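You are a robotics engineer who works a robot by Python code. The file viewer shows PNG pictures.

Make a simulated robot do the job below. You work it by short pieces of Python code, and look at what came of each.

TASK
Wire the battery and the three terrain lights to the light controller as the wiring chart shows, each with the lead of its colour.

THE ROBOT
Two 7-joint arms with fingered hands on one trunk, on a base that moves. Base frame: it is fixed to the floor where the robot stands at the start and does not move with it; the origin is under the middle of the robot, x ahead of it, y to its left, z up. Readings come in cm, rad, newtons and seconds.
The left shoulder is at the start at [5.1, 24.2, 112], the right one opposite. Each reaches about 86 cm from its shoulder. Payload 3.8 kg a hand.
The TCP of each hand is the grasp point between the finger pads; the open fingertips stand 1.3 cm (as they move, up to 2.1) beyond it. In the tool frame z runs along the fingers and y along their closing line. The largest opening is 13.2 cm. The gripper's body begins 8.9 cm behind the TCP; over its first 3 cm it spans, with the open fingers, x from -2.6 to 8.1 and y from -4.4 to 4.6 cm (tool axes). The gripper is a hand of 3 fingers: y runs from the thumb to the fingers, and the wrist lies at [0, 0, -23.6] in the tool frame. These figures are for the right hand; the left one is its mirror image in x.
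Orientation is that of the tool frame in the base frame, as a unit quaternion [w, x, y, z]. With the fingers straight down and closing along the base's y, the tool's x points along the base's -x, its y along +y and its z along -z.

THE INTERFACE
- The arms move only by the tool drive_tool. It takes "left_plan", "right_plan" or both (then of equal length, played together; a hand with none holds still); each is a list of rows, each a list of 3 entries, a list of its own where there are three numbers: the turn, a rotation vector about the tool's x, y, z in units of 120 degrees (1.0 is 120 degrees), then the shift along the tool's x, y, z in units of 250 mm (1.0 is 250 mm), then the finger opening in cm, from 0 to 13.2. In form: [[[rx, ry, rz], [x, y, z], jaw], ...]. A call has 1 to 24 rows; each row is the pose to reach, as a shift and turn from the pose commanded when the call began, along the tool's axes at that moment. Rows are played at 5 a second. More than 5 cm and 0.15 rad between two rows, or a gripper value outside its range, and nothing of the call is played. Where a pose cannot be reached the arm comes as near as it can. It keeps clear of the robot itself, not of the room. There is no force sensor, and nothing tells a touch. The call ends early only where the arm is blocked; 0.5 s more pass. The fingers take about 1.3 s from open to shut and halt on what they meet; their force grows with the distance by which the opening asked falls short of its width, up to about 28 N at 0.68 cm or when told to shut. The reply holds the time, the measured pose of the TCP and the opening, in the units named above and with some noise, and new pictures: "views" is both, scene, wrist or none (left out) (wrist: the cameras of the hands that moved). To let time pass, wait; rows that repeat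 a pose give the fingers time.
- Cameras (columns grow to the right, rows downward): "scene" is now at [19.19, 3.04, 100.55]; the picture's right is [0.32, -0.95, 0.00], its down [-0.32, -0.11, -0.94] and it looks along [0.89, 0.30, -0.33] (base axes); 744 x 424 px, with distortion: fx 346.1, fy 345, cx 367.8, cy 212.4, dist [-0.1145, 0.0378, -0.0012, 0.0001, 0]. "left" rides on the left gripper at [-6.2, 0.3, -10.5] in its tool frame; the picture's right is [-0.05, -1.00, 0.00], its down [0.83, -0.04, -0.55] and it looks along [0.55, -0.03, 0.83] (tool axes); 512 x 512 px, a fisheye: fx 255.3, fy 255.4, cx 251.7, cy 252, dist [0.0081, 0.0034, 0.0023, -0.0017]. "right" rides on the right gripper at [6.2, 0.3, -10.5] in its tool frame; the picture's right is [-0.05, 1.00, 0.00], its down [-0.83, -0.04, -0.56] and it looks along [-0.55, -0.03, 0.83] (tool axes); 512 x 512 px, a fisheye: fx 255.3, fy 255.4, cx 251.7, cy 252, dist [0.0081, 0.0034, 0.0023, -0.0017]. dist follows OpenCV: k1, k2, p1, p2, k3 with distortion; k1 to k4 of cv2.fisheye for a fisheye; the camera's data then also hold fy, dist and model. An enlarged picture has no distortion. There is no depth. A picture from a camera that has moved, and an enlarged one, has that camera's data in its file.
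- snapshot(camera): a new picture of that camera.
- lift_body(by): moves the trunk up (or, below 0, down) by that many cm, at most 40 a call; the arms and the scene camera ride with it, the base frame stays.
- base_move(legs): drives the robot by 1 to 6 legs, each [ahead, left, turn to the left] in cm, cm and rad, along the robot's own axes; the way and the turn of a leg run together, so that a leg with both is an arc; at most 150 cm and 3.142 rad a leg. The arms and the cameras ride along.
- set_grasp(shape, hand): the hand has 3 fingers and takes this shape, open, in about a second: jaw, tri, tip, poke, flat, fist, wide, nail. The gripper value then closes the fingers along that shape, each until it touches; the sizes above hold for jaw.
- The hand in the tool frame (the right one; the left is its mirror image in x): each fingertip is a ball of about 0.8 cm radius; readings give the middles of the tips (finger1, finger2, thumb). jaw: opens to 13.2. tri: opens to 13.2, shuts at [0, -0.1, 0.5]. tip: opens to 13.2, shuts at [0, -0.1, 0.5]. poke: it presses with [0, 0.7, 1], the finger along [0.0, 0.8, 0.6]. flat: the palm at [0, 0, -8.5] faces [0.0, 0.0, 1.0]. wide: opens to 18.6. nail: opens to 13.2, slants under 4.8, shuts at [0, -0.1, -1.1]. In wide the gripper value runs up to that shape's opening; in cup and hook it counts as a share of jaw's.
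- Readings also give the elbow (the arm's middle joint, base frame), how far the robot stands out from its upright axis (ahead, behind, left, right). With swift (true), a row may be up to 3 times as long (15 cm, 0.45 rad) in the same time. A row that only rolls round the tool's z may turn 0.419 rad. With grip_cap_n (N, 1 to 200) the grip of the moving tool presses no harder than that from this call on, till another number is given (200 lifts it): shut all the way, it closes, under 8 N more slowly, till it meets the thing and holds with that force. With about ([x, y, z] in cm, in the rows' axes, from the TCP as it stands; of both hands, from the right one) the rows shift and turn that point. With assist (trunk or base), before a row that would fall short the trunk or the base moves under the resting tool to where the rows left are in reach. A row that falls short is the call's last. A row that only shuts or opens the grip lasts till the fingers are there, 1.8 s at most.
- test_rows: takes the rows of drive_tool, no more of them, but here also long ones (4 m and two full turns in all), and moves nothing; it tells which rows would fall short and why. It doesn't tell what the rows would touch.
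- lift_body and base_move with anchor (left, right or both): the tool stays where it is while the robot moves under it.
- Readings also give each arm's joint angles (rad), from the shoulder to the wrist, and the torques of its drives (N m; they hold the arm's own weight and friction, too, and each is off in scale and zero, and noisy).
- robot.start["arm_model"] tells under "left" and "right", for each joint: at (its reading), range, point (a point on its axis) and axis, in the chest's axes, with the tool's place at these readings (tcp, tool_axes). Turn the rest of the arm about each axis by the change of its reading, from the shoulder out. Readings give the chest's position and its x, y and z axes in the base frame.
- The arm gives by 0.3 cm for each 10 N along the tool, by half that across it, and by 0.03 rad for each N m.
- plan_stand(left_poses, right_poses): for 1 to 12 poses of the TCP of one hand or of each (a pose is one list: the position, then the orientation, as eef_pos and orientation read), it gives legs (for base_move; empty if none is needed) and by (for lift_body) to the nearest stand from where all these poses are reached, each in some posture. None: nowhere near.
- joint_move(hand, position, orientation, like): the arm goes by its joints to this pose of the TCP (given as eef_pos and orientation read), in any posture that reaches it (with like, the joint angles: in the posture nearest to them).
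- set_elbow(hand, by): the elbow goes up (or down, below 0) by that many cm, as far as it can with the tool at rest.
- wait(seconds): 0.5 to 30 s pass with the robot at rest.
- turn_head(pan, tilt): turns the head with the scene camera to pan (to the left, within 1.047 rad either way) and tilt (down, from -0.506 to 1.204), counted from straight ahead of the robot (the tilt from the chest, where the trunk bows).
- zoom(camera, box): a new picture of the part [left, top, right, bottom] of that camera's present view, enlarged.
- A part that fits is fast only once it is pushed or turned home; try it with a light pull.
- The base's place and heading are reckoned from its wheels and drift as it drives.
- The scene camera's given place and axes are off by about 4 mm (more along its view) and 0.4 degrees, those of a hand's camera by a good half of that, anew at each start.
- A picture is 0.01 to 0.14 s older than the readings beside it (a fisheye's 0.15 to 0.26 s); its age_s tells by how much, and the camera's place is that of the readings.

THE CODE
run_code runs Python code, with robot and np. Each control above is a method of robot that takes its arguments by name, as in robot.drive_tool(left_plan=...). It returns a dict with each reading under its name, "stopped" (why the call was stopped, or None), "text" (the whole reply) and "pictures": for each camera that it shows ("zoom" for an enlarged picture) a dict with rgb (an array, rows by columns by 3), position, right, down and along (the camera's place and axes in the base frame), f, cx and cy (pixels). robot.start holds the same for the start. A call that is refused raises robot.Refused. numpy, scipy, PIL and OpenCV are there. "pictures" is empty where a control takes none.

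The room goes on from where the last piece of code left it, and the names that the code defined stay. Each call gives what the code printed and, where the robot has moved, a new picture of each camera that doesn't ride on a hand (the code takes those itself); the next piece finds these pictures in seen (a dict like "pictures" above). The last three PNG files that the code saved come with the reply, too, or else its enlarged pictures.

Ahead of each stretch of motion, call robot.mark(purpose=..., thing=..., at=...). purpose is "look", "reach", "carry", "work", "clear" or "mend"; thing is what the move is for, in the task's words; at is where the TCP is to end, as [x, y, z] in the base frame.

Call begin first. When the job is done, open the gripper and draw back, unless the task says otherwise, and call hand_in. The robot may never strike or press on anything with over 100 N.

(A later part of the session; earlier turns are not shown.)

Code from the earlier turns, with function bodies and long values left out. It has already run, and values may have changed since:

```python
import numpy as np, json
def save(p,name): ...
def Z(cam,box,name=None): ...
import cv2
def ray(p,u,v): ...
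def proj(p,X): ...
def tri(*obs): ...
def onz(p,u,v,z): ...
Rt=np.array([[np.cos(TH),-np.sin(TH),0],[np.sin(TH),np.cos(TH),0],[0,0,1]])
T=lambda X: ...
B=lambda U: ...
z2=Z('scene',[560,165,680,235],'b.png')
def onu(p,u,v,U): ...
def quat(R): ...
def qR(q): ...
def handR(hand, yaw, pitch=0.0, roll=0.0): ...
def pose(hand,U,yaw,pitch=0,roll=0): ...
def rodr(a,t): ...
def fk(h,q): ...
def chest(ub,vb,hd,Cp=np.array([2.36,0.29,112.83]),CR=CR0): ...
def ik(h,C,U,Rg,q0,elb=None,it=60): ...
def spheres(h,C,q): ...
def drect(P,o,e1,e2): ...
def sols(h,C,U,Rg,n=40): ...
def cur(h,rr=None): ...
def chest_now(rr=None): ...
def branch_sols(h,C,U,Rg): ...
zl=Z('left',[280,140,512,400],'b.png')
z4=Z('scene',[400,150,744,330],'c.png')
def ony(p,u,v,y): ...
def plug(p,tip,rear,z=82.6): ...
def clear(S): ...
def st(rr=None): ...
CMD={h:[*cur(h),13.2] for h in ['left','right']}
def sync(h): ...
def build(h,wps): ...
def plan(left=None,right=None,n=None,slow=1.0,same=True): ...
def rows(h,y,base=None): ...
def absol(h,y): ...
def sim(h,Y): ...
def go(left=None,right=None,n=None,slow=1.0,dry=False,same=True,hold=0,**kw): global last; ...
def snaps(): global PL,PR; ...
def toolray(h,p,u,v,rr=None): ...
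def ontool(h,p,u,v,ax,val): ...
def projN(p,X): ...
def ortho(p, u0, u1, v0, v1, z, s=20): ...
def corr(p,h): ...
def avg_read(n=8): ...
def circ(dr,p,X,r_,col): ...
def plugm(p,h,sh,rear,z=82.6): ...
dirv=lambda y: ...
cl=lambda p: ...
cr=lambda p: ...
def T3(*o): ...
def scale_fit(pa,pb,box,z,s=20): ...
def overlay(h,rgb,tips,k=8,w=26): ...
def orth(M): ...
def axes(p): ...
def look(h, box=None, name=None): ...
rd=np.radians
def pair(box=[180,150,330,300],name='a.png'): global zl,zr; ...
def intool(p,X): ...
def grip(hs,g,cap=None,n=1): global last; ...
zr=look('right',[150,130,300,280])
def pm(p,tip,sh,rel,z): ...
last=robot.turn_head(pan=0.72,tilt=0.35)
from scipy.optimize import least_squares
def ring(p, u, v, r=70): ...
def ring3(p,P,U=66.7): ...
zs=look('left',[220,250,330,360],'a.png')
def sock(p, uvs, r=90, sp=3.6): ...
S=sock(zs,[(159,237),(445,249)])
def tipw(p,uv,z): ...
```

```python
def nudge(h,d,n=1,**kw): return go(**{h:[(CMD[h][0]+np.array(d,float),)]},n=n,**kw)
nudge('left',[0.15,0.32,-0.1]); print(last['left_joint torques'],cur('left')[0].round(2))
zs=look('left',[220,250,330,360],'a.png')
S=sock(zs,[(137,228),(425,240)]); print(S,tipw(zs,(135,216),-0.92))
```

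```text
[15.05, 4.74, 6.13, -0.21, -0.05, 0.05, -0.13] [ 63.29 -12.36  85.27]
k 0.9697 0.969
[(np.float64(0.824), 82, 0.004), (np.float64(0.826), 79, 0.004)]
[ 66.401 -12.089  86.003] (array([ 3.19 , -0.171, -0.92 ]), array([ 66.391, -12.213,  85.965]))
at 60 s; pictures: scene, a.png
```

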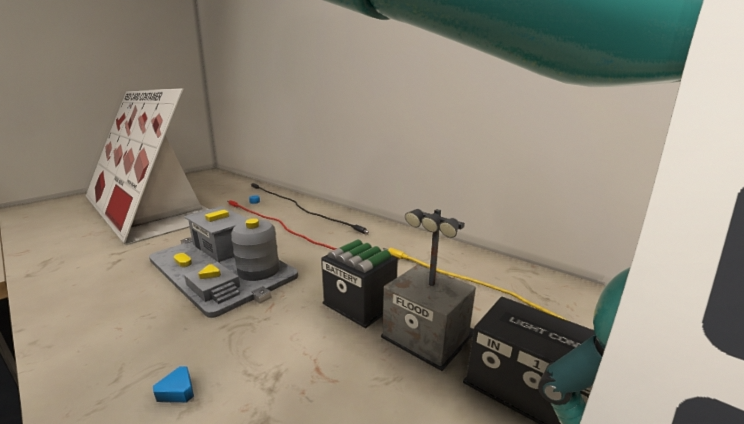

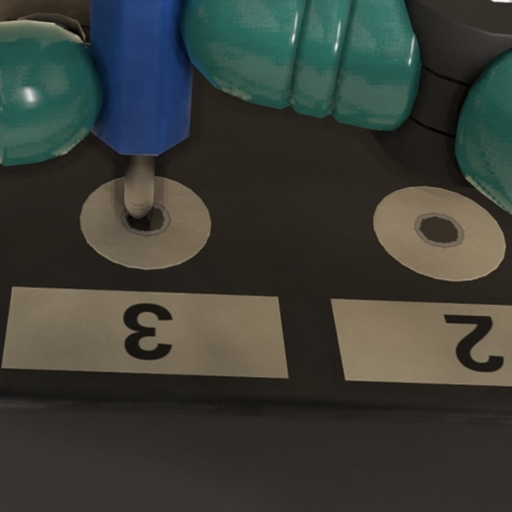

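```python
import time
zs=look('left',[220,250,330,360]); print(zs['age_s'])
S=sock(zs,[(146,221),(440,232)]); print(S,tipw(zs,(138,216),-0.92))
zq=look('left',[228,262,288,322],'a.png')
```

```text
0.243
k 0.9685 0.969
[(np.float64(0.825), 82, 0.004), (np.float64(0.827), 70, 0.004)]
[ 66.398 -12.088  86.007] (array([ 3.188, -0.207, -0.92 ]), array([ 66.389, -12.177,  85.965]))
at 60 s; pictures: a.png
```

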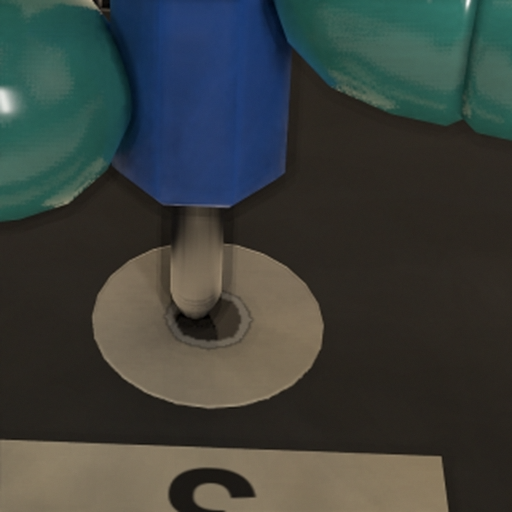

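```python
nudge('left',[0.55,0.08,0.0],n=3); print(last['left_joint torques'],cur('left')[0].round(2),last['left_finger_gap'])
zs=look('left',[220,240,330,350],'a.png'); zq=look('left',[190,190,320,320],'b.png')
```

```text
[15.72, 5.12, 6.05, -1.45, -0.74, -0.11, -0.06] [ 63.73 -12.35  85.31] 0.75
at 61 s; pictures: scene, a.png, b.png
```

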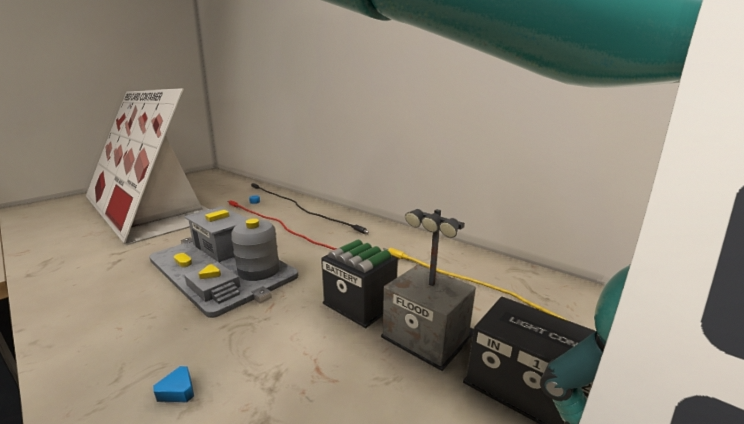

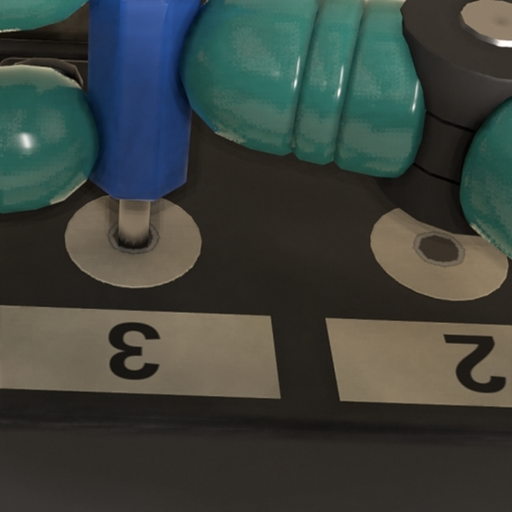

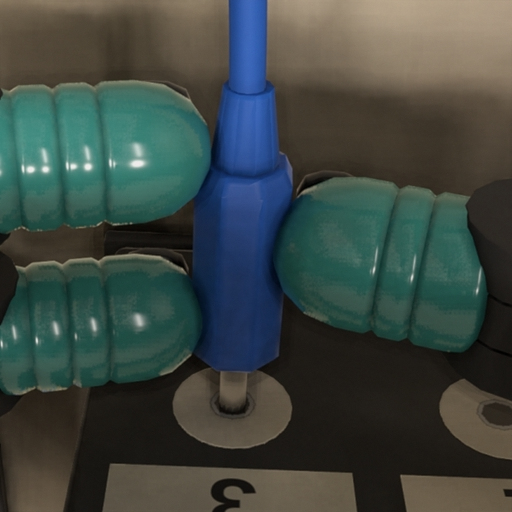

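```python
S=sock(zs,[(133,240),(440,251)]); print(S,'tool',intool(zs,S))
nudge('left',[0.95,0,0],n=4,grip_cap_n=10); print(last['left_joint torques'],cur('left')[0].round(2),last['left_finger_gap'],last['right_finger_gap'],CMD['left'][0])
pair([190,190,320,320])
```

```text
k 0.9668 0.9682
[(np.float64(0.824), 75, 0.004), (np.float64(0.831), 43, 0.006)]
[ 66.406 -12.179  86.075] tool [ 2.65 -0.13 -1.03]
[17.79, 8.29, 6.48, -3.74, -1.95, 0.08, -0.17] [ 64.42 -12.34  85.28] 0.68 0.53 [ 64.7  -12.32  85.05]
at 62 s; pictures: scene, a.png
```

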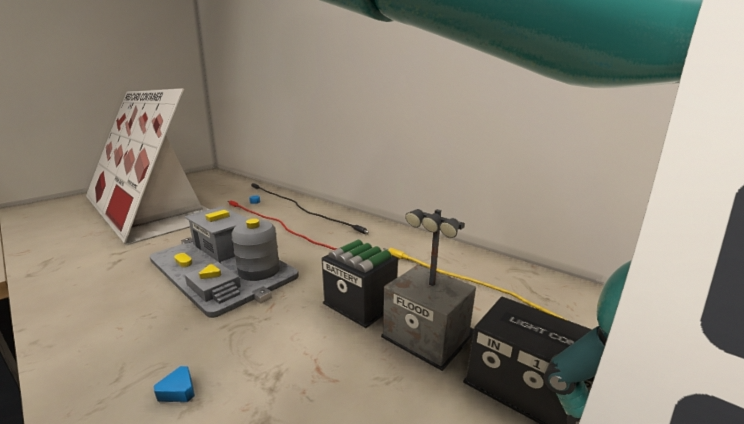

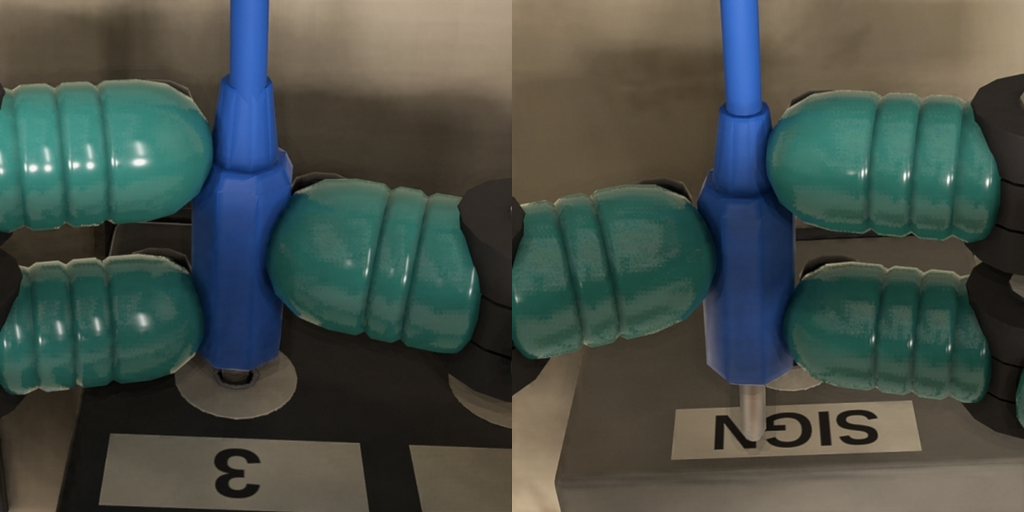

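```python
zq=look('left',[225,255,280,310],'a.png')
zs=look('left',[220,240,360,380],'b.png'); print(zq['f'],zs['f'])
P=ring(zq,238,215,170); print(ring3(zq,P))
```

```text
1910.0 806.5
(array([ 66.7  , -12.174,  86.231]), np.float64(0.789), 28, 0.005)
at 62 s; pictures: a.png, b.png
```

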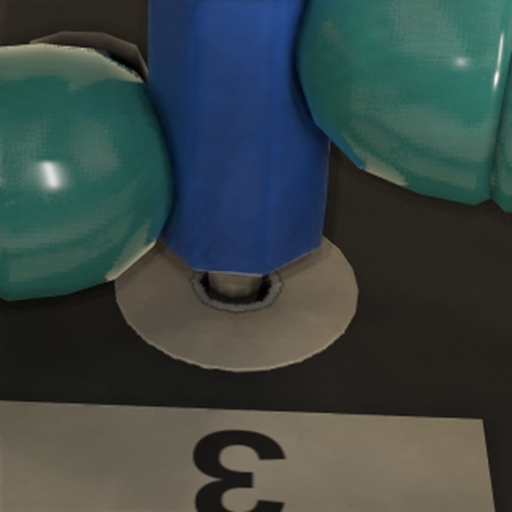

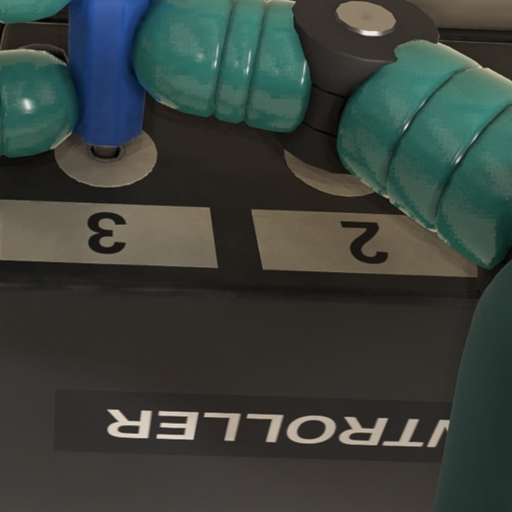

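```python
nudge('left',[-0.25,0,0],n=1)
grip(['left'],1.7,10); print(last['left_finger_gap'],last['left_joint torques'])
pair([190,190,320,320],'b.png')
nudge('left',[-0.65,0,0],n=2); print(last['left_joint torques'])
zq=look('left',[190,200,320,330],'a.png')
```

```text
1.55 [15.83, 4.62, 6.26, -1.02, -0.48, 0.39, -0.07]
[15.29, 4.7, 5.66, -0.39, 0.0, 0.02, -0.16]
at 65 s; pictures: scene, b.png, a.png
```

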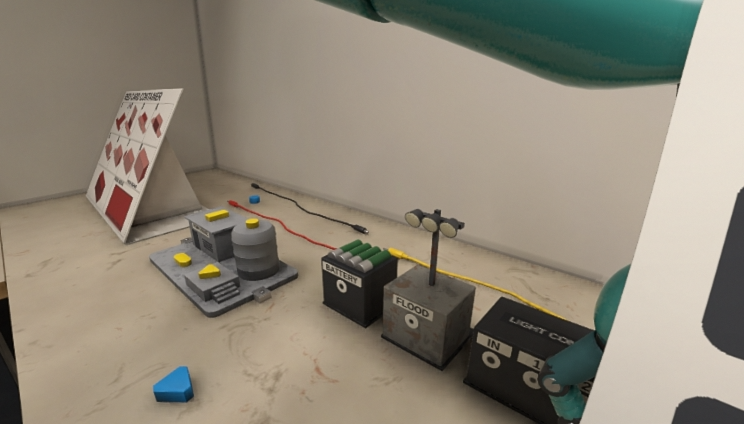

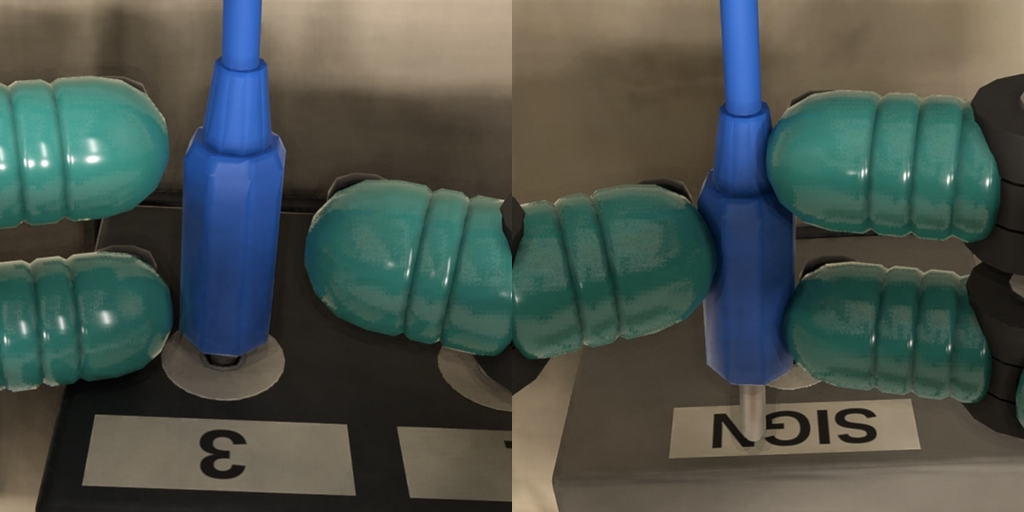

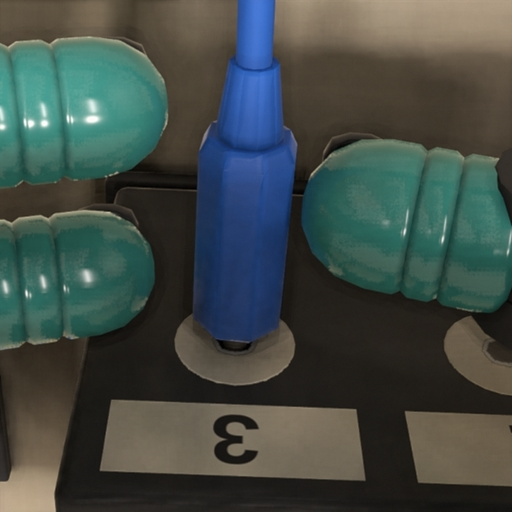

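```python
nudge('left',[-0.3,0.05,0],n=1)
grip(['left'],0,12); print(last['left_finger_gap'],last['left_joint torques'],CMD['left'][0])
zq=look('left',[190,200,320,330],'b.png')
nudge('left',[1.25,0,0],n=5); print(last['left_joint torques'],cur('left')[0].round(2),CMD['left'][0],last['left_finger_gap'])
zq=look('left',[190,200,320,330],'a.png')
```

```text
0.67 [15.72, 4.11, 5.83, 0.2, -0.2, -0.04, -0.13] [ 63.5  -12.27  85.05]
[17.68, 6.99, 6.83, -4.41, -2.22, 0.43, -0.14] [ 64.35 -12.3   85.2 ] [ 64.75 -12.27  85.05] 0.56
at 68 s; pictures: scene, b.png, a.png
```

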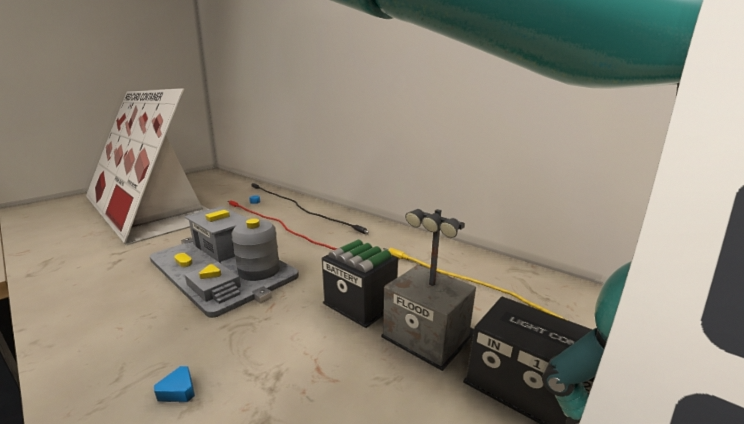

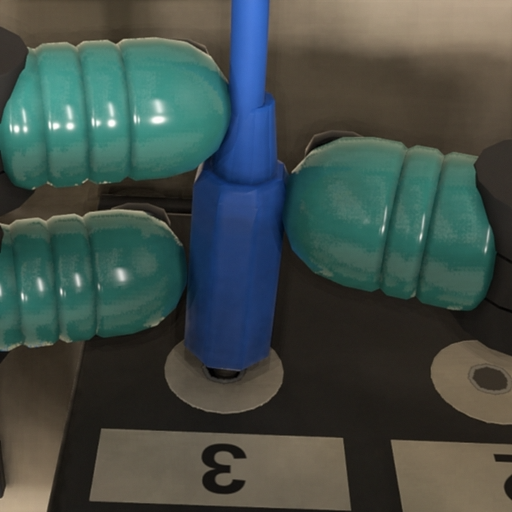

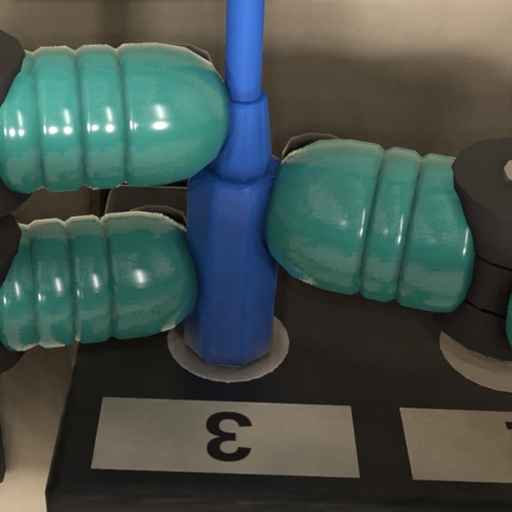

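```python
nudge('left',[-0.75,0,0],n=3); print(last['left_joint torques'],cur('left')[0].round(2),CMD['left'][0],last['left_finger_gap'])
zq=look('left',[190,200,320,330],'a.png')
```

```text
[16.0, 5.4, 5.84, -0.11, 0.12, -0.37, -0.09] [ 64.1  -12.26  85.19] [ 64.   -12.27  85.05] 0.56
at 69 s; pictures: scene, a.png
```

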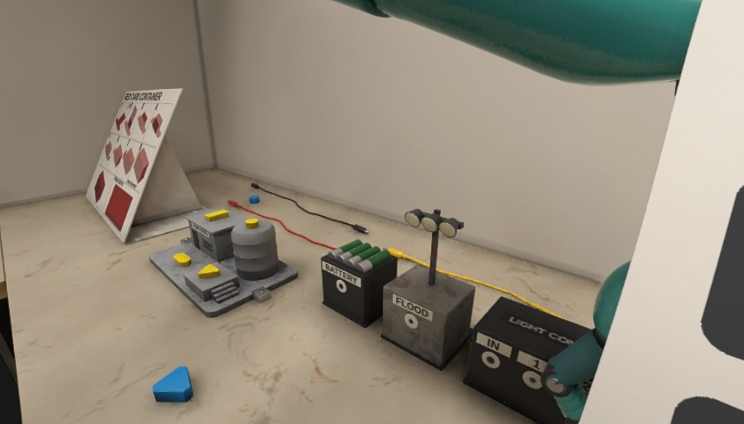

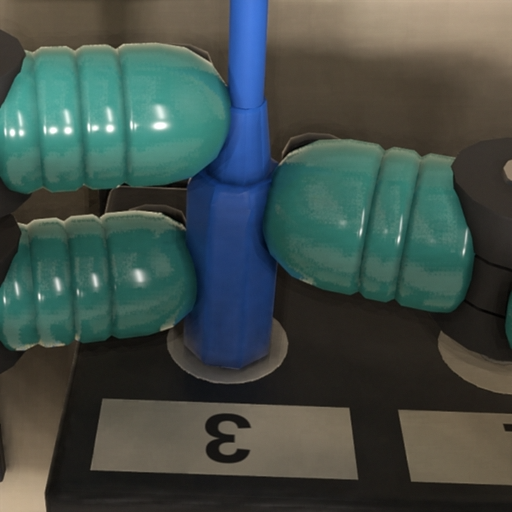

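```python
nudge('left',[-0.27,0,0],n=1); print(last['left_joint torques'],cur('left')[0].round(2),CMD['left'][0],last['left_finger_gap'])
zq=look('left',[190,200,320,330],'a.png')
```

```text
[13.92, 3.2, 5.05, 1.57, 0.86, -0.25, -0.08] [ 64.07 -12.34  85.15] [ 63.73 -12.27  85.05] 0.56
at 69 s; pictures: scene, a.png
```

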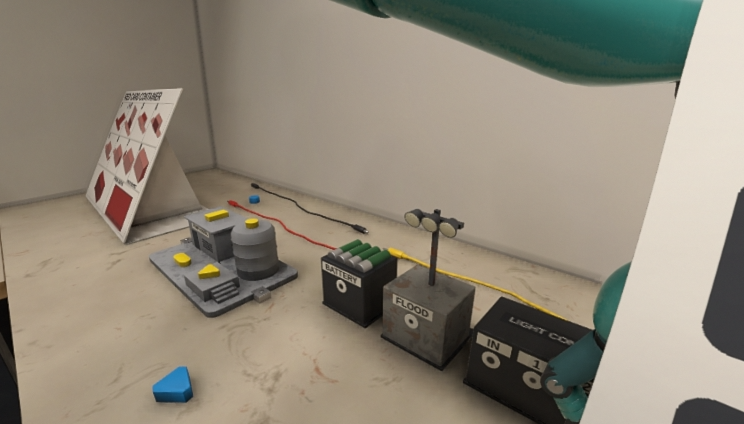

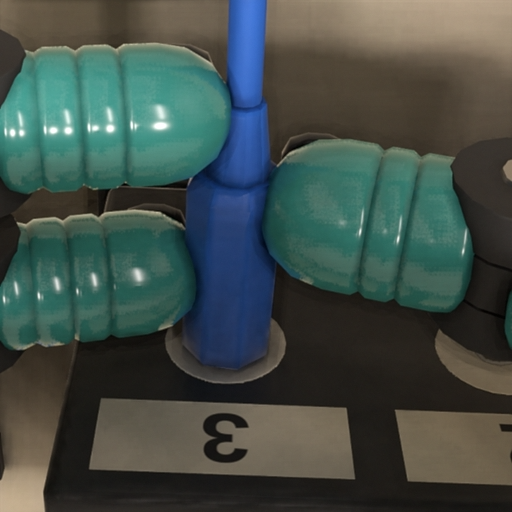

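```python
robot.mark(purpose='clear',thing='blue lead',at=list(B([63.6,-12.3,89])))
go(left=[([63.95,-12.27,85.05],None,2.2)],n=2,grip_cap_n=10)
print(last['left_finger_gap'])
Lw=[([63.7,-12.3,88.5],None,2.2),([63.8,-7,95.5],handR('left',rd(8))),([67,4,102.5],handR('left',rd(40))),([78,17,100],handR('left',rd(78))),([83,21.2,89],handR('left',rd(89)))]
U0=CMD['right'][0]
Rw=[(U0,),(U0+[0,0.5,0],),([62,-26,87.5],),([62.1,-21.5,86],),([62.3,-20.3,85.3],)]
robot.mark(purpose='carry',thing='blue lead',at=list(B([62.3,-20.3,85.3])))
_=go(Lw,Rw,slow=1.2,dry=True)
```

```text
1.97
rows 18
sim left err 0.0002 {'chart': 2.3, 'card': 31.8, 'mast': 5.7, 'wall': 9.0} q [ 1.55  0.99 -1.64  1.    1.85 -1.27  0.27] elb [ 55.  27. 121.]
sim right err 0.0002 {'chart': 2.7, 'card': 75.8, 'mast': 3.5, 'wall': 29.7} q [ 1.78  0.69 -1.82  1.91  1.57 -1.04 -0.03] elb [ 59. -46. 124.]
every row is in reach
left fingertips at the last pose, as now bent (base frame): [[80.7, 33.4, 90.2], [80.4, 35.8, 90.2], [76.6, 34.0, 90.2]]
right fingertips at the last pose, as now bent (base frame): [[63.5, -9.4, 86.3], [65.9, -9.0, 86.3], [65.1, -11.5, 86.4]]
at 70 s; pictures: scene
```

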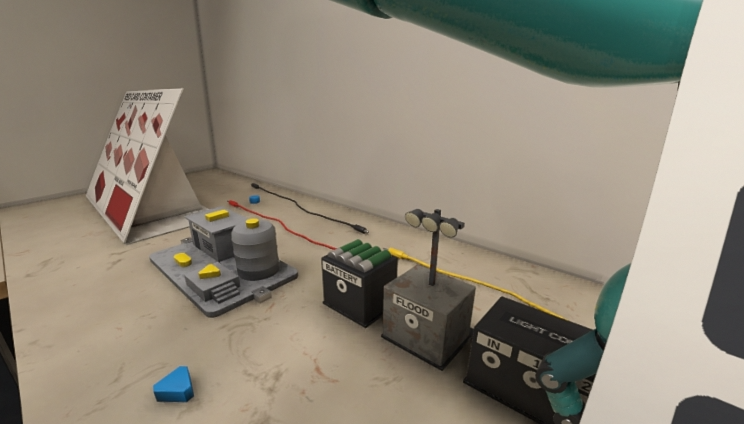

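```python
Lw[1]=([63.8,-4.5,95],handR('left',rd(8)))
go(Lw,Rw,slow=1.2); st(); snaps(); pair([170,200,330,360]); print(last['right_joint torques'])
```

```text
t 74.2 stopped None chest [ 23.3 -14.8 118.1]
left [83.06 21.31 88.98] yaw 89.1 z [ 0.002  0.001 -1.   ] gap 2.17 q [ 1.55  1.   -1.64  1.02  1.85 -1.27  0.28] elb [ 55.  27. 121.] {'chart': 25.8, 'card': 31.7, 'mast': 12.6, 'wall': 9.1}
    tips [[-1.3, 1.95, -1.16], [1.2, 1.88, -1.11], [0.02, -1.98, -1.17]]
right [ 62.41 -20.4   85.21] yaw 0.1 z [ 0.002  0.002 -1.   ] gap 0.61 q [ 1.78  0.69 -1.83  1.91  1.57 -1.03 -0.03] elb [ 59. -46. 124.] {'chart': 2.7, 'card': 76.1, 'mast': 3.4, 'wall': 29.6}
    tips [[1.18, 0.99, -1.08], [-1.15, 0.96, -1.1], [-0.05, -1.42, -1.17]]
[14.67, 3.87, 5.69, -0.48, 0.01, 0.03, -0.01]
at 74 s; pictures: scene, both.png, a.png
```

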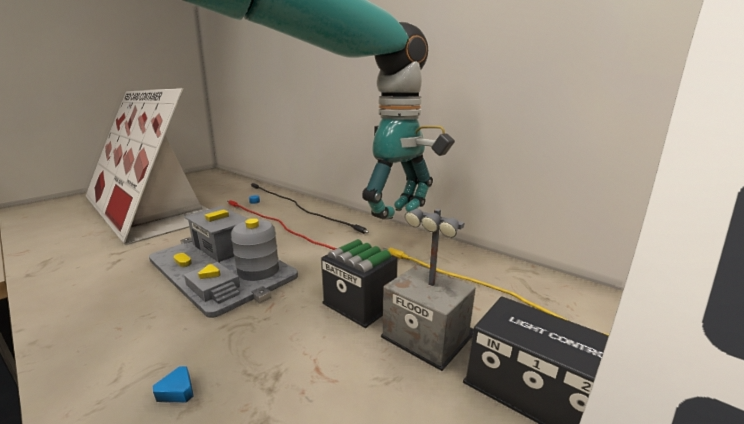

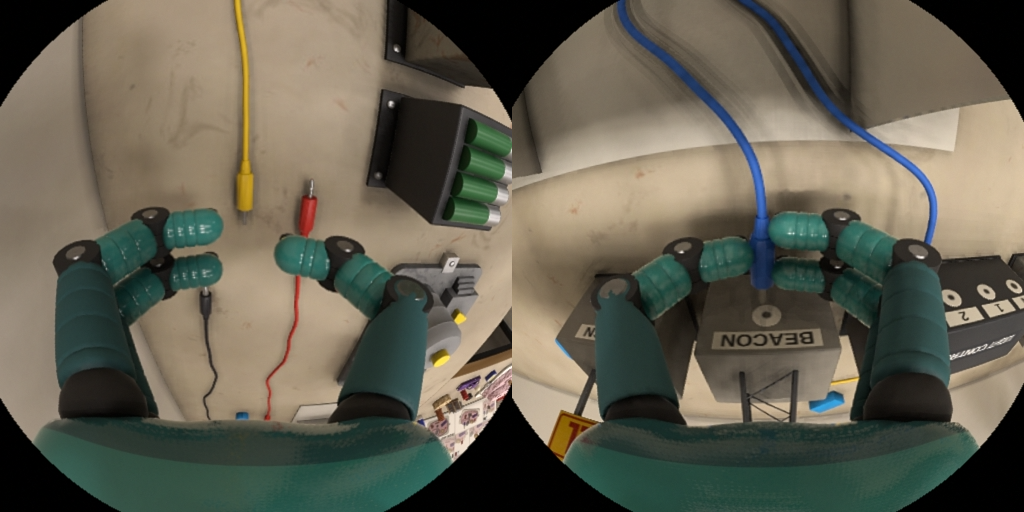

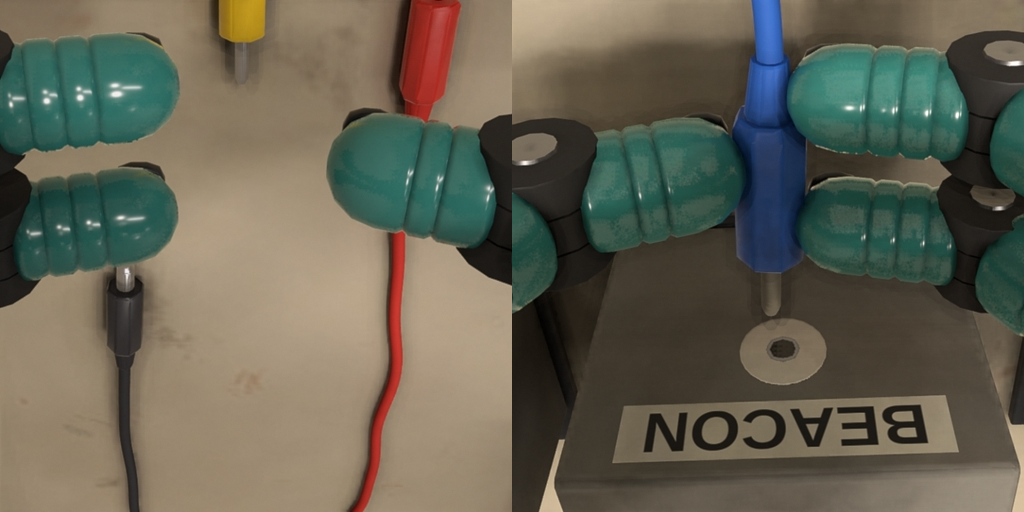

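```python
zs=look('right',[205,265,305,365],'b.png')
c=proj(zs,tri((zr,271,351),(dict(zr,position=zr['position']+0),271,351))[0]) if False else None
o,d=ray(zr,271,351); c=proj(zs,o+14*d); print(c)
S=sock(zs,[c],r=100); print(S,intool(zs,S))
print([tipw(zr,(260,317),z) for z in (-0.85,-0.95,-1.05)],[tipw(zr,(256,62),z)[0] for z in (-0.85,-0.95,-1.05)])
print('left ref',tipw(zl,(255,303),-0.95)[0],tipw(zl,(269,46),-0.95)[0])
```

```text
[254.12135438 242.31631094]
[(np.float64(0.821), 84, 0.004)]
[ 66.425 -20.403  86.394] [-4.13 -0.11 -1.09]
[(array([-3.521, -0.272, -0.85 ]), array([ 65.819, -20.568,  86.156])), (array([-3.419, -0.267, -0.95 ]), array([ 65.718, -20.563,  86.256])), (array([-3.317, -0.261, -1.05 ]), array([ 65.616, -20.558,  86.356]))] [array([ 1.607, -0.056, -0.85 ]), array([ 1.656, -0.053, -0.95 ]), array([ 1.704, -0.049, -1.05 ])]
left ref [ 3.131 -0.174 -0.95 ] [-1.822 -0.135 -0.95 ]
at 74 s; pictures: b.png
```

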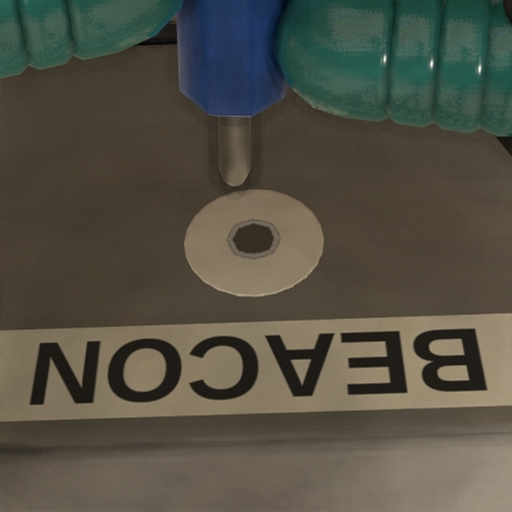

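```python
robot.mark(purpose='work',thing='blue lead into the beacon',at=list(B([64.5,-20.3,85.25])))
go(right=[(CMD['right'][0]+[0.72,0.02,-0.05],handR('right',rd(2.3)))],n=3); print(last['right_joint torques'])
zs=look('right',[215,262,285,332],'a.png')
S=sock(zs,[(250,250)],r=150); print(S,intool(zs,S))
```

```text
[15.04, 3.9, 6.02, -0.43, 0.04, -0.08, 0.02]
[(np.float64(1.292), 16, 0.057)]
[ 62.884 -21.067  89.394] [ 0.16 -0.77 -4.15]
at 75 s; pictures: scene, a.png
```

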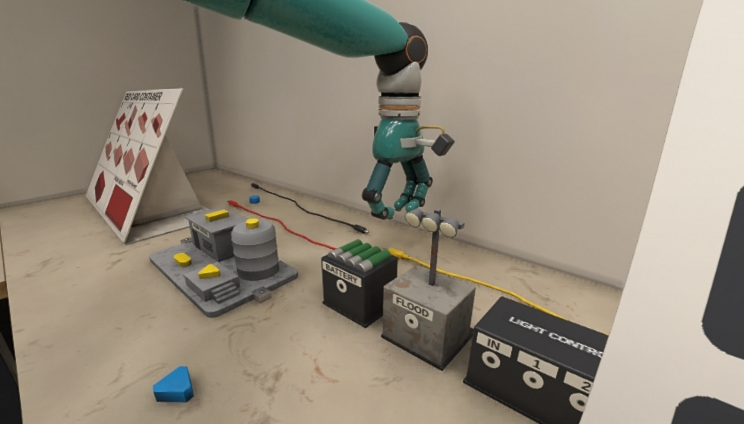

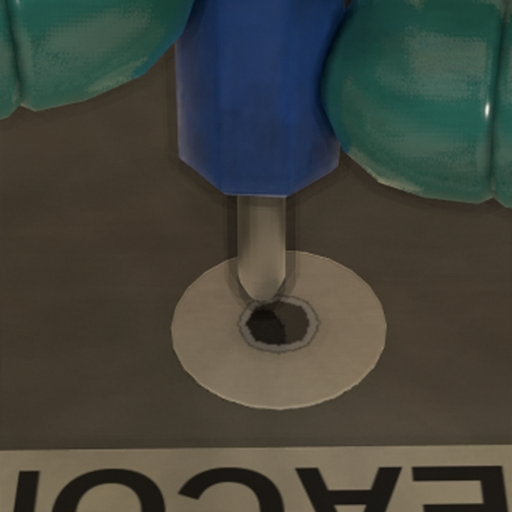

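```python
S=sock(zs,[(278,328)],r=140); t=tipw(zs,(263,302),-1.15); print(S,intool(zs,S),t)
d=S-t[1]; print(d)
nudge('right',[0.25,float(np.clip(d[1],-0.2,0.2)),float(np.clip(d[2],-0.1,0.1))],n=1); 
nudge('right',[0.55,0,0],n=3); print(last['right_joint torques'],CMD['right'][0])
zs=look('right',[190,200,320,330],'a.png')
```

```text
[(np.float64(0.816), 79, 0.003)]
[ 66.504 -20.32   86.374] [-3.48 -0.17 -1.12] (array([-3.207, -0.268, -1.15 ]), array([ 66.234, -20.43 ,  86.401]))
[ 0.27   0.11  -0.027]
[16.6, 6.08, 6.26, -1.93, -0.68, -0.03, 0.03] [ 63.82  -20.17   85.223]
at 76 s; pictures: scene, a.png
```

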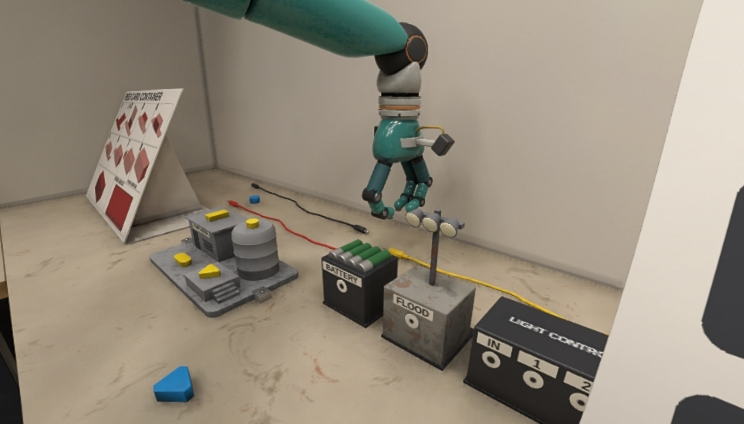

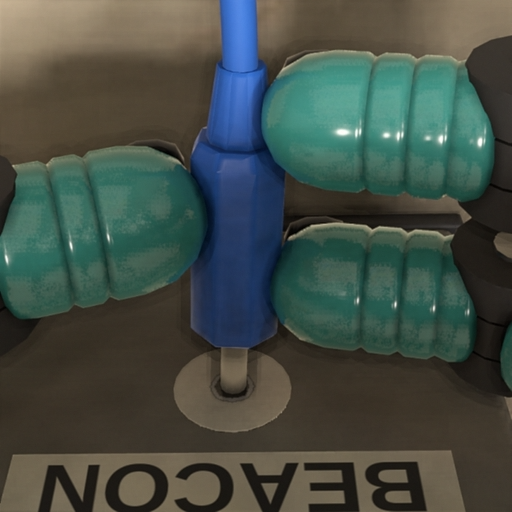

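```python
nudge('right',[0.7,0,0],n=3); print(last['right_joint torques'],CMD['right'][0])
zs=look('right',[190,200,320,330],'b.png')
```

```text
[16.23, 6.32, 5.65, -2.42, -1.0, -0.04, 0.07] [ 64.52  -20.17   85.223]
at 77 s; pictures: scene, b.png
```

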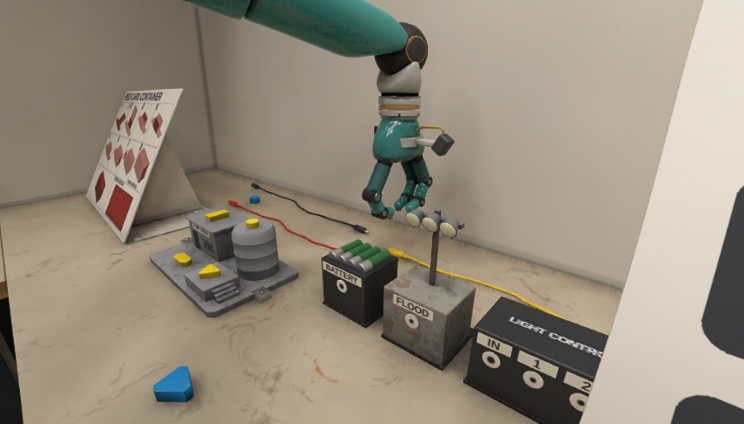

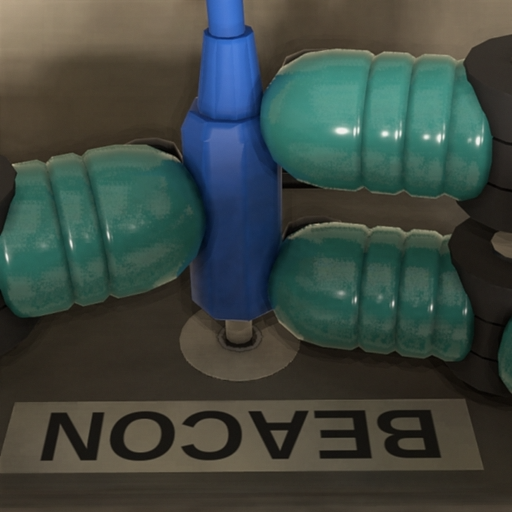

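```python
nudge('right',[-0.25,0,0],n=1)
grip(['right'],1.6,12); print(last['right_finger_gap'],last['right_joint torques'])
nudge('right',[-1.05,0,0],n=2); print(last['right_joint torques'])
zs=look('right',[190,200,320,330],'a.png')
```

```text
1.44 [15.32, 4.12, 5.95, -0.42, 0.04, -0.08, 0.02]
[15.03, 4.46, 5.81, -0.62, -0.01, -0.09, -0.03]
at 80 s; pictures: scene, a.png
```

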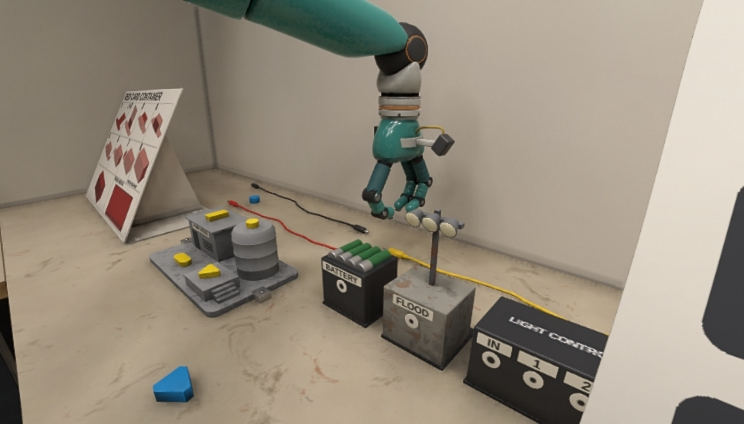

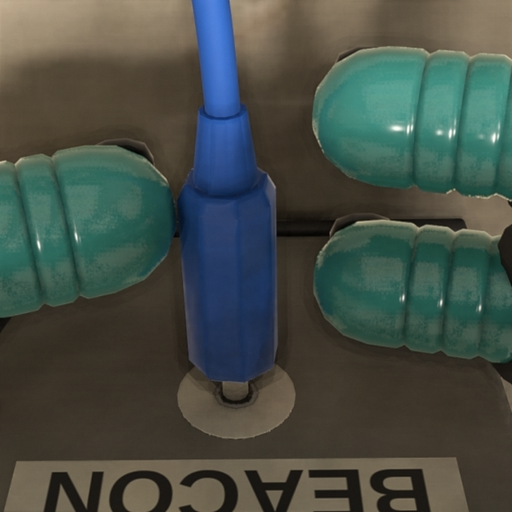

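```python
grip(['right'],0,12); print(last['right_finger_gap'],last['right_joint torques'])
nudge('right',[1.5,0,0],n=6); print(last['right_joint torques'],CMD['right'][0],last['right_finger_gap'])
zs=look('right',[190,200,320,330],'a.png')
```

```text
0.56 [15.49, 4.74, 6.24, -0.37, 0.01, 0.1, 0.01]
[18.62, 6.44, 8.16, -4.95, -1.9, 0.61, -0.04] [ 64.72  -20.17   85.223] 0.58
at 82 s; pictures: scene, a.png
```

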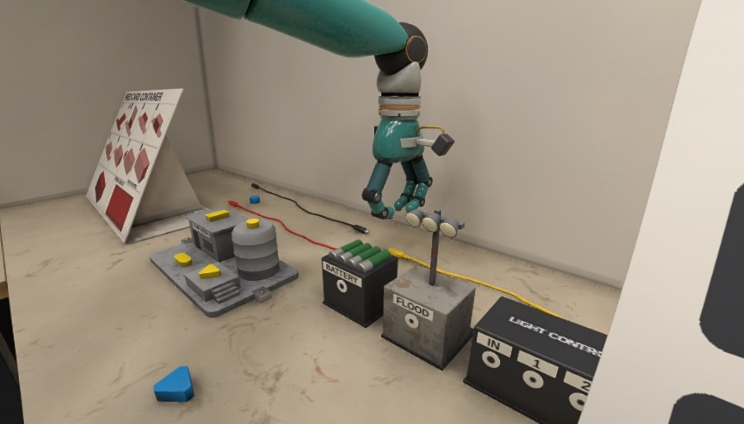

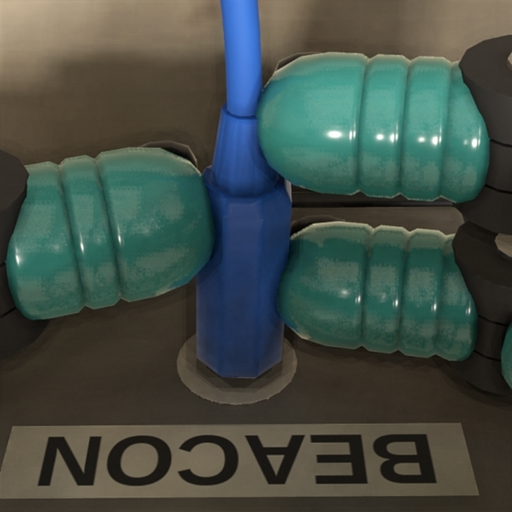

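```python
nudge('right',[0.4,0,0],n=2); print(last['right_joint torques'],CMD['right'][0],last['right_finger_gap'])
zs=look('right',[190,200,320,330],'a.png')
```

```text
[19.28, 7.79, 7.77, -5.88, -2.63, 0.94, 0.0] [ 65.12  -20.17   85.223] 0.58
at 83 s; pictures: scene, a.png
```

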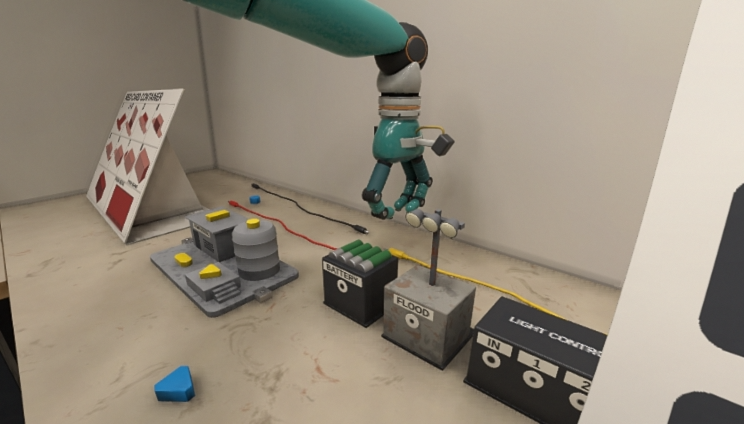

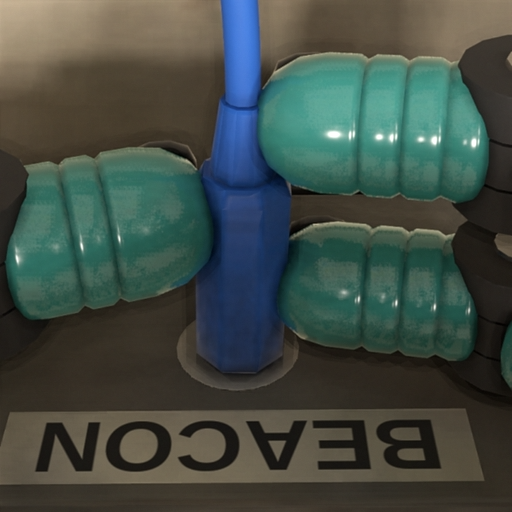

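```python
nudge('right',[-1.2,0,0],n=4); print(last['right_joint torques'],CMD['right'][0],last['right_finger_gap'])
zs=look('right',[190,200,320,330],'a.png')
zy=look('left',[200,130,330,260],'b.png')
```

```text
[14.17, 2.23, 5.96, 1.16, 0.92, -0.02, 0.05] [ 63.92  -20.17   85.223] 0.57
at 84 s; pictures: scene, a.png, b.png
```

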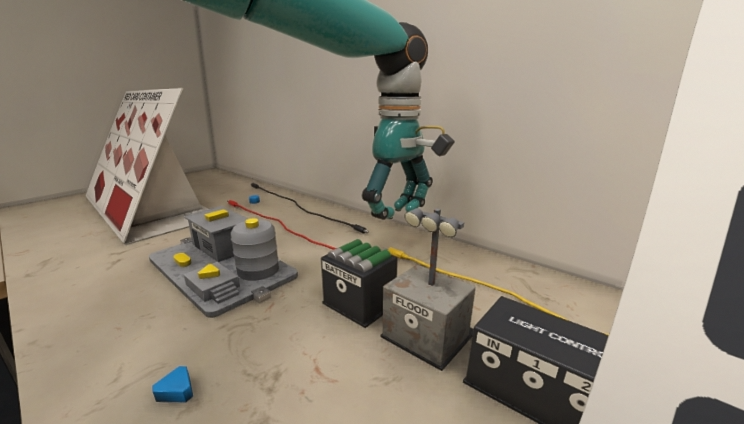

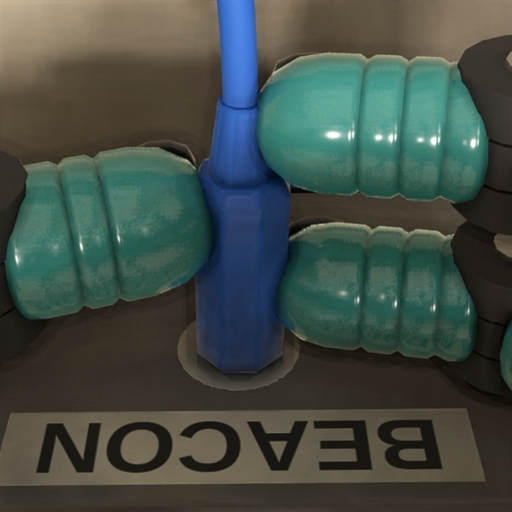

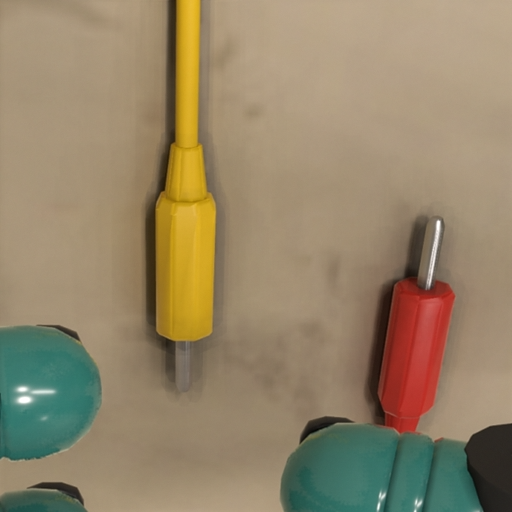

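```python
print('good grip relief x: R',tipw(zs,(238,104),-1.15)[0],' L',tipw(zq,(247,105),-0.96)[0])
robot.mark(purpose='clear',thing='blue lead',at=list(B([64.3,-20.2,89])))
go(right=[([64.15,-20.17,85.22],None,2.2)],n=2); print(last['right_finger_gap'])
Rw=[([64.2,-20.2,88.5],None,2.2),([65,-20.3,96],handR('right',rd(-5))),([66.7,-20.5,101.5],handR('right',rd(-25))),([76,-21,101],handR('right',rd(-65))),([83.8,-21,93],handR('right',rd(-90)))]
P=go(right=Rw,slow=1.1,dry=True)
C=chest_now()
for U in ([83.8,-21,93],[83.8,-21,81.8]):
    for a in branch_sols('right',C,U,handR('right',rd(-90)))[:12:2]: print(U,a)
```

```text
good grip relief x: R [ 1.388 -0.037 -1.15 ]  L [-1.198 -0.115 -0.96 ]
2.02
rows 15
sim right err 0.0002 {'chart': 2.5, 'card': 73.0, 'mast': 1.7, 'wall': 8.2} q [ 1.84  0.43 -1.84  0.85  2.07 -1.29  0.68] elb [ 60. -37. 124.]
every row is in reach
right fingertips at the last pose, as now bent (base frame): [[87.9, -5.9, 94.0], [88.2, -8.2, 94.0], [84.1, -7.7, 94.1]]
[83.8, -21, 93] (8.5, array([ 1.92,  0.4 , -2.05,  0.85,  2.29, -1.21,  0.62]), array([ 59., -36., 125.]), {'chart': 8.5, 'card': 74.0, 'mast': 10.3, 'wall': 8.2})
[83.8, -21, 93] (7.8, array([ 1.88,  0.42, -1.94,  0.85,  2.18, -1.25,  0.65]), array([ 60., -37., 124.]), {'chart': 7.8, 'card': 74.0, 'mast': 10.3, 'wall': 8.2})
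[83.8, -21, 93] (7.1, array([ 1.84,  0.43, -1.83,  0.85,  2.07, -1.29,  0.68]), array([ 60., -37., 124.]), {'chart': 7.1, 'card': 74.0, 'mast': 10.3, 'wall': 8.2})
[83.8, -21, 93] (6.2, array([ 1.79,  0.44, -1.71,  0.85,  1.95, -1.34,  0.71]), array([ 60., -38., 122.]), {'chart': 6.2, 'card': 74.0, 'mast': 10.3, 'wall': 8.2})
[83.8, -21, 93] (5.1, array([ 1.74,  0.45, -1.58,  0.85,  1.83, -1.39,  0.72]), array([ 60., -38., 121.]), {'chart': 5.1, 'card': 74.0, 'mast': 10.3, 'wall': 8.2})
[83.8, -21, 93] (4.1, array([ 1.7 ,  0.44, -1.47,  0.85,  1.72, -1.44,  0.73]), array([ 60., -39., 120.]), {'chart': 4.1, 'card': 74.0, 'mast': 10.3, 'wall': 8.2})
[83.8, -21, 81.8] (1.5, array([ 1.7 ,  0.27, -2.04,  0.66,  2.21, -1.11,  0.58]), array([ 60., -34., 117.]), {'chart': 1.5, 'card': 75.2, 'mast': 7.7, 'wall': 8.2})
[83.8, -21, 81.8] (1.0, array([ 1.67,  0.29, -1.94,  0.66,  2.1 , -1.14,  0.6 ]), array([ 60., -35., 116.]), {'chart': 1.0, 'card': 75.2, 'mast': 7.6, 'wall': 8.2})
[83.8, -21, 81.8] (0.4, array([ 1.64,  0.3 , -1.84,  0.66,  1.99, -1.18,  0.62]), array([ 60., -35., 116.]), {'chart': 0.4, 'card': 75.2, 'mast': 7.4, 'wall': 8.2})
[83.8, -21, 81.8] (-0.2, array([ 1.61,  0.3 , -1.73,  0.67,  1.89, -1.21,  0.64]), array([ 59., -35., 115.]), {'chart': -0.2, 'card': 75.2, 'mast': 7.2, 'wall': 8.2})
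[83.8, -21, 81.8] (-1.0, array([ 1.57,  0.31, -1.62,  0.67,  1.76, -1.25,  0.65]), array([ 59., -36., 114.]), {'chart': -1.0, 'card': 75.2, 'mast': 7.0, 'wall': 8.2})
[83.8, -21, 81.8] (-1.8, array([ 1.54,  0.31, -1.5 ,  0.67,  1.65, -1.29,  0.65]), array([ 59., -36., 113.]), {'chart': -1.8, 'card': 75.2, 'mast': 6.8, 'wall': 8.2})
at 85 s; pictures: scene
```

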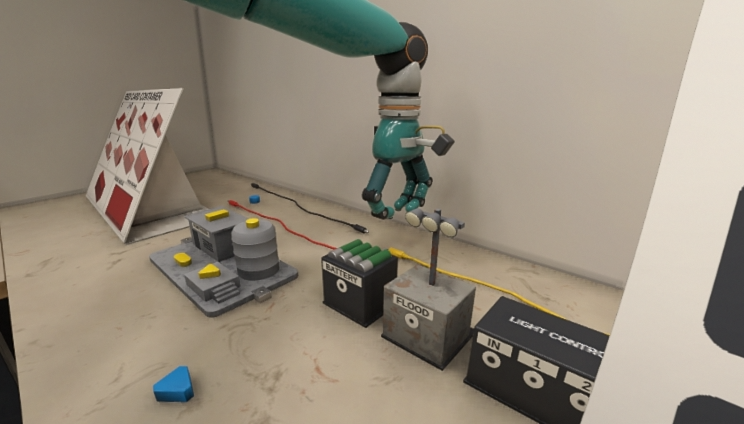

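```python
for U,ro in (([83.8,-21,82.2],8),([83.8,-21,82.2],10),([81.5,-21,81.8],0),([80.5,-21,81.8],0),([83.8,-21,90],8)):
    o=branch_sols('right',C,U,handR('right',rd(-90),0,rd(ro)))
    for a in o[:5:2]: print(U,ro,a[:3])
Rw[-1]=([83.8,-21,90],handR('right',rd(-90),0,rd(8)))
P=go(right=Rw,slow=1.1,dry=True)
sim('right',P['right']+[(np.array([83.8,-21,z]),handR('right',rd(-90),0,rd(8)),2) for z in (87,84,82.2)]+[(np.array([81,-21,81.8]),handR('right',rd(-90)),2)])
```

```text
[83.8, -21, 82.2] 8 (4.7, array([ 1.78,  0.38, -2.09,  0.98,  2.06, -0.89,  0.81]), array([ 60., -37., 121.]))
[83.8, -21, 82.2] 8 (3.8, array([ 1.74,  0.4 , -1.99,  0.98,  1.94, -0.94,  0.84]), array([ 60., -38., 120.]))
[83.8, -21, 82.2] 8 (2.9, array([ 1.7 ,  0.42, -1.89,  0.98,  1.84, -0.99,  0.86]), array([ 60., -38., 119.]))
[83.8, -21, 82.2] 10 (5.2, array([ 1.8 ,  0.39, -2.11,  1.04,  2.02, -0.84,  0.87]), array([ 60., -37., 121.]))
[83.8, -21, 82.2] 10 (4.3, array([ 1.75,  0.42, -2.  ,  1.04,  1.9 , -0.89,  0.9 ]), array([ 60., -38., 120.]))
[83.8, -21, 82.2] 10 (3.3, array([ 1.71,  0.44, -1.91,  1.04,  1.8 , -0.95,  0.92]), array([ 60., -39., 119.]))
[81.5, -21, 81.8] 0 (3.7, array([ 1.75,  0.35, -2.06,  0.9 ,  2.17, -1.03,  0.7 ]), array([ 60., -36., 119.]))
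[81.5, -21, 81.8] 0 (2.9, array([ 1.71,  0.37, -1.96,  0.9 ,  2.06, -1.07,  0.73]), array([ 60., -37., 119.]))
[81.5, -21, 81.8] 0 (2.1, array([ 1.67,  0.39, -1.86,  0.9 ,  1.96, -1.11,  0.75]), array([ 60., -38., 118.]))
[80.5, -21, 81.8] 0 (4.4, array([ 1.77,  0.38, -2.07,  0.98,  2.16, -0.99,  0.75]), array([ 60., -37., 120.]))
[80.5, -21, 81.8] 0 (3.5, array([ 1.73,  0.4 , -1.97,  0.98,  2.05, -1.04,  0.78]), array([ 60., -38., 119.]))
[80.5, -21, 81.8] 0 (2.7, array([ 1.69,  0.42, -1.87,  0.98,  1.94, -1.09,  0.8 ]), array([ 60., -38., 118.]))
[83.8, -21, 90] 8 (9.2, array([ 1.93,  0.46, -2.09,  1.09,  2.12, -0.96,  0.81]), array([ 59., -38., 126.]))
[83.8, -21, 90] 8 (8.3, array([ 1.89,  0.48, -1.98,  1.09,  2.01, -1.02,  0.85]), array([ 59., -39., 125.]))
[83.8, -21, 90] 8 (7.4, array([ 1.83,  0.51, -1.87,  1.09,  1.9 , -1.08,  0.87]), array([ 60., -40., 124.]))
rows 15
sim right err 0.0001 {'chart': 2.5, 'card': 73.1, 'mast': 1.7, 'wall': 9.9} q [ 1.84  0.5  -1.9   1.09  1.93 -1.06  0.87] elb [ 60. -39. 124.]
every row is in reach
right fingertips at the last pose, as now bent (base frame): [[87.7, -5.9, 91.2], [88.1, -8.3, 91.2], [84.0, -7.7, 90.8]]
sim right err 0.0002 {'chart': 2.5, 'card': 73.1, 'mast': 1.7, 'wall': 9.9} q [ 1.69  0.4  -1.89  0.94  1.97 -1.09  0.77] elb [ 60. -38. 118.]
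at 85 s; pictures: scene
```

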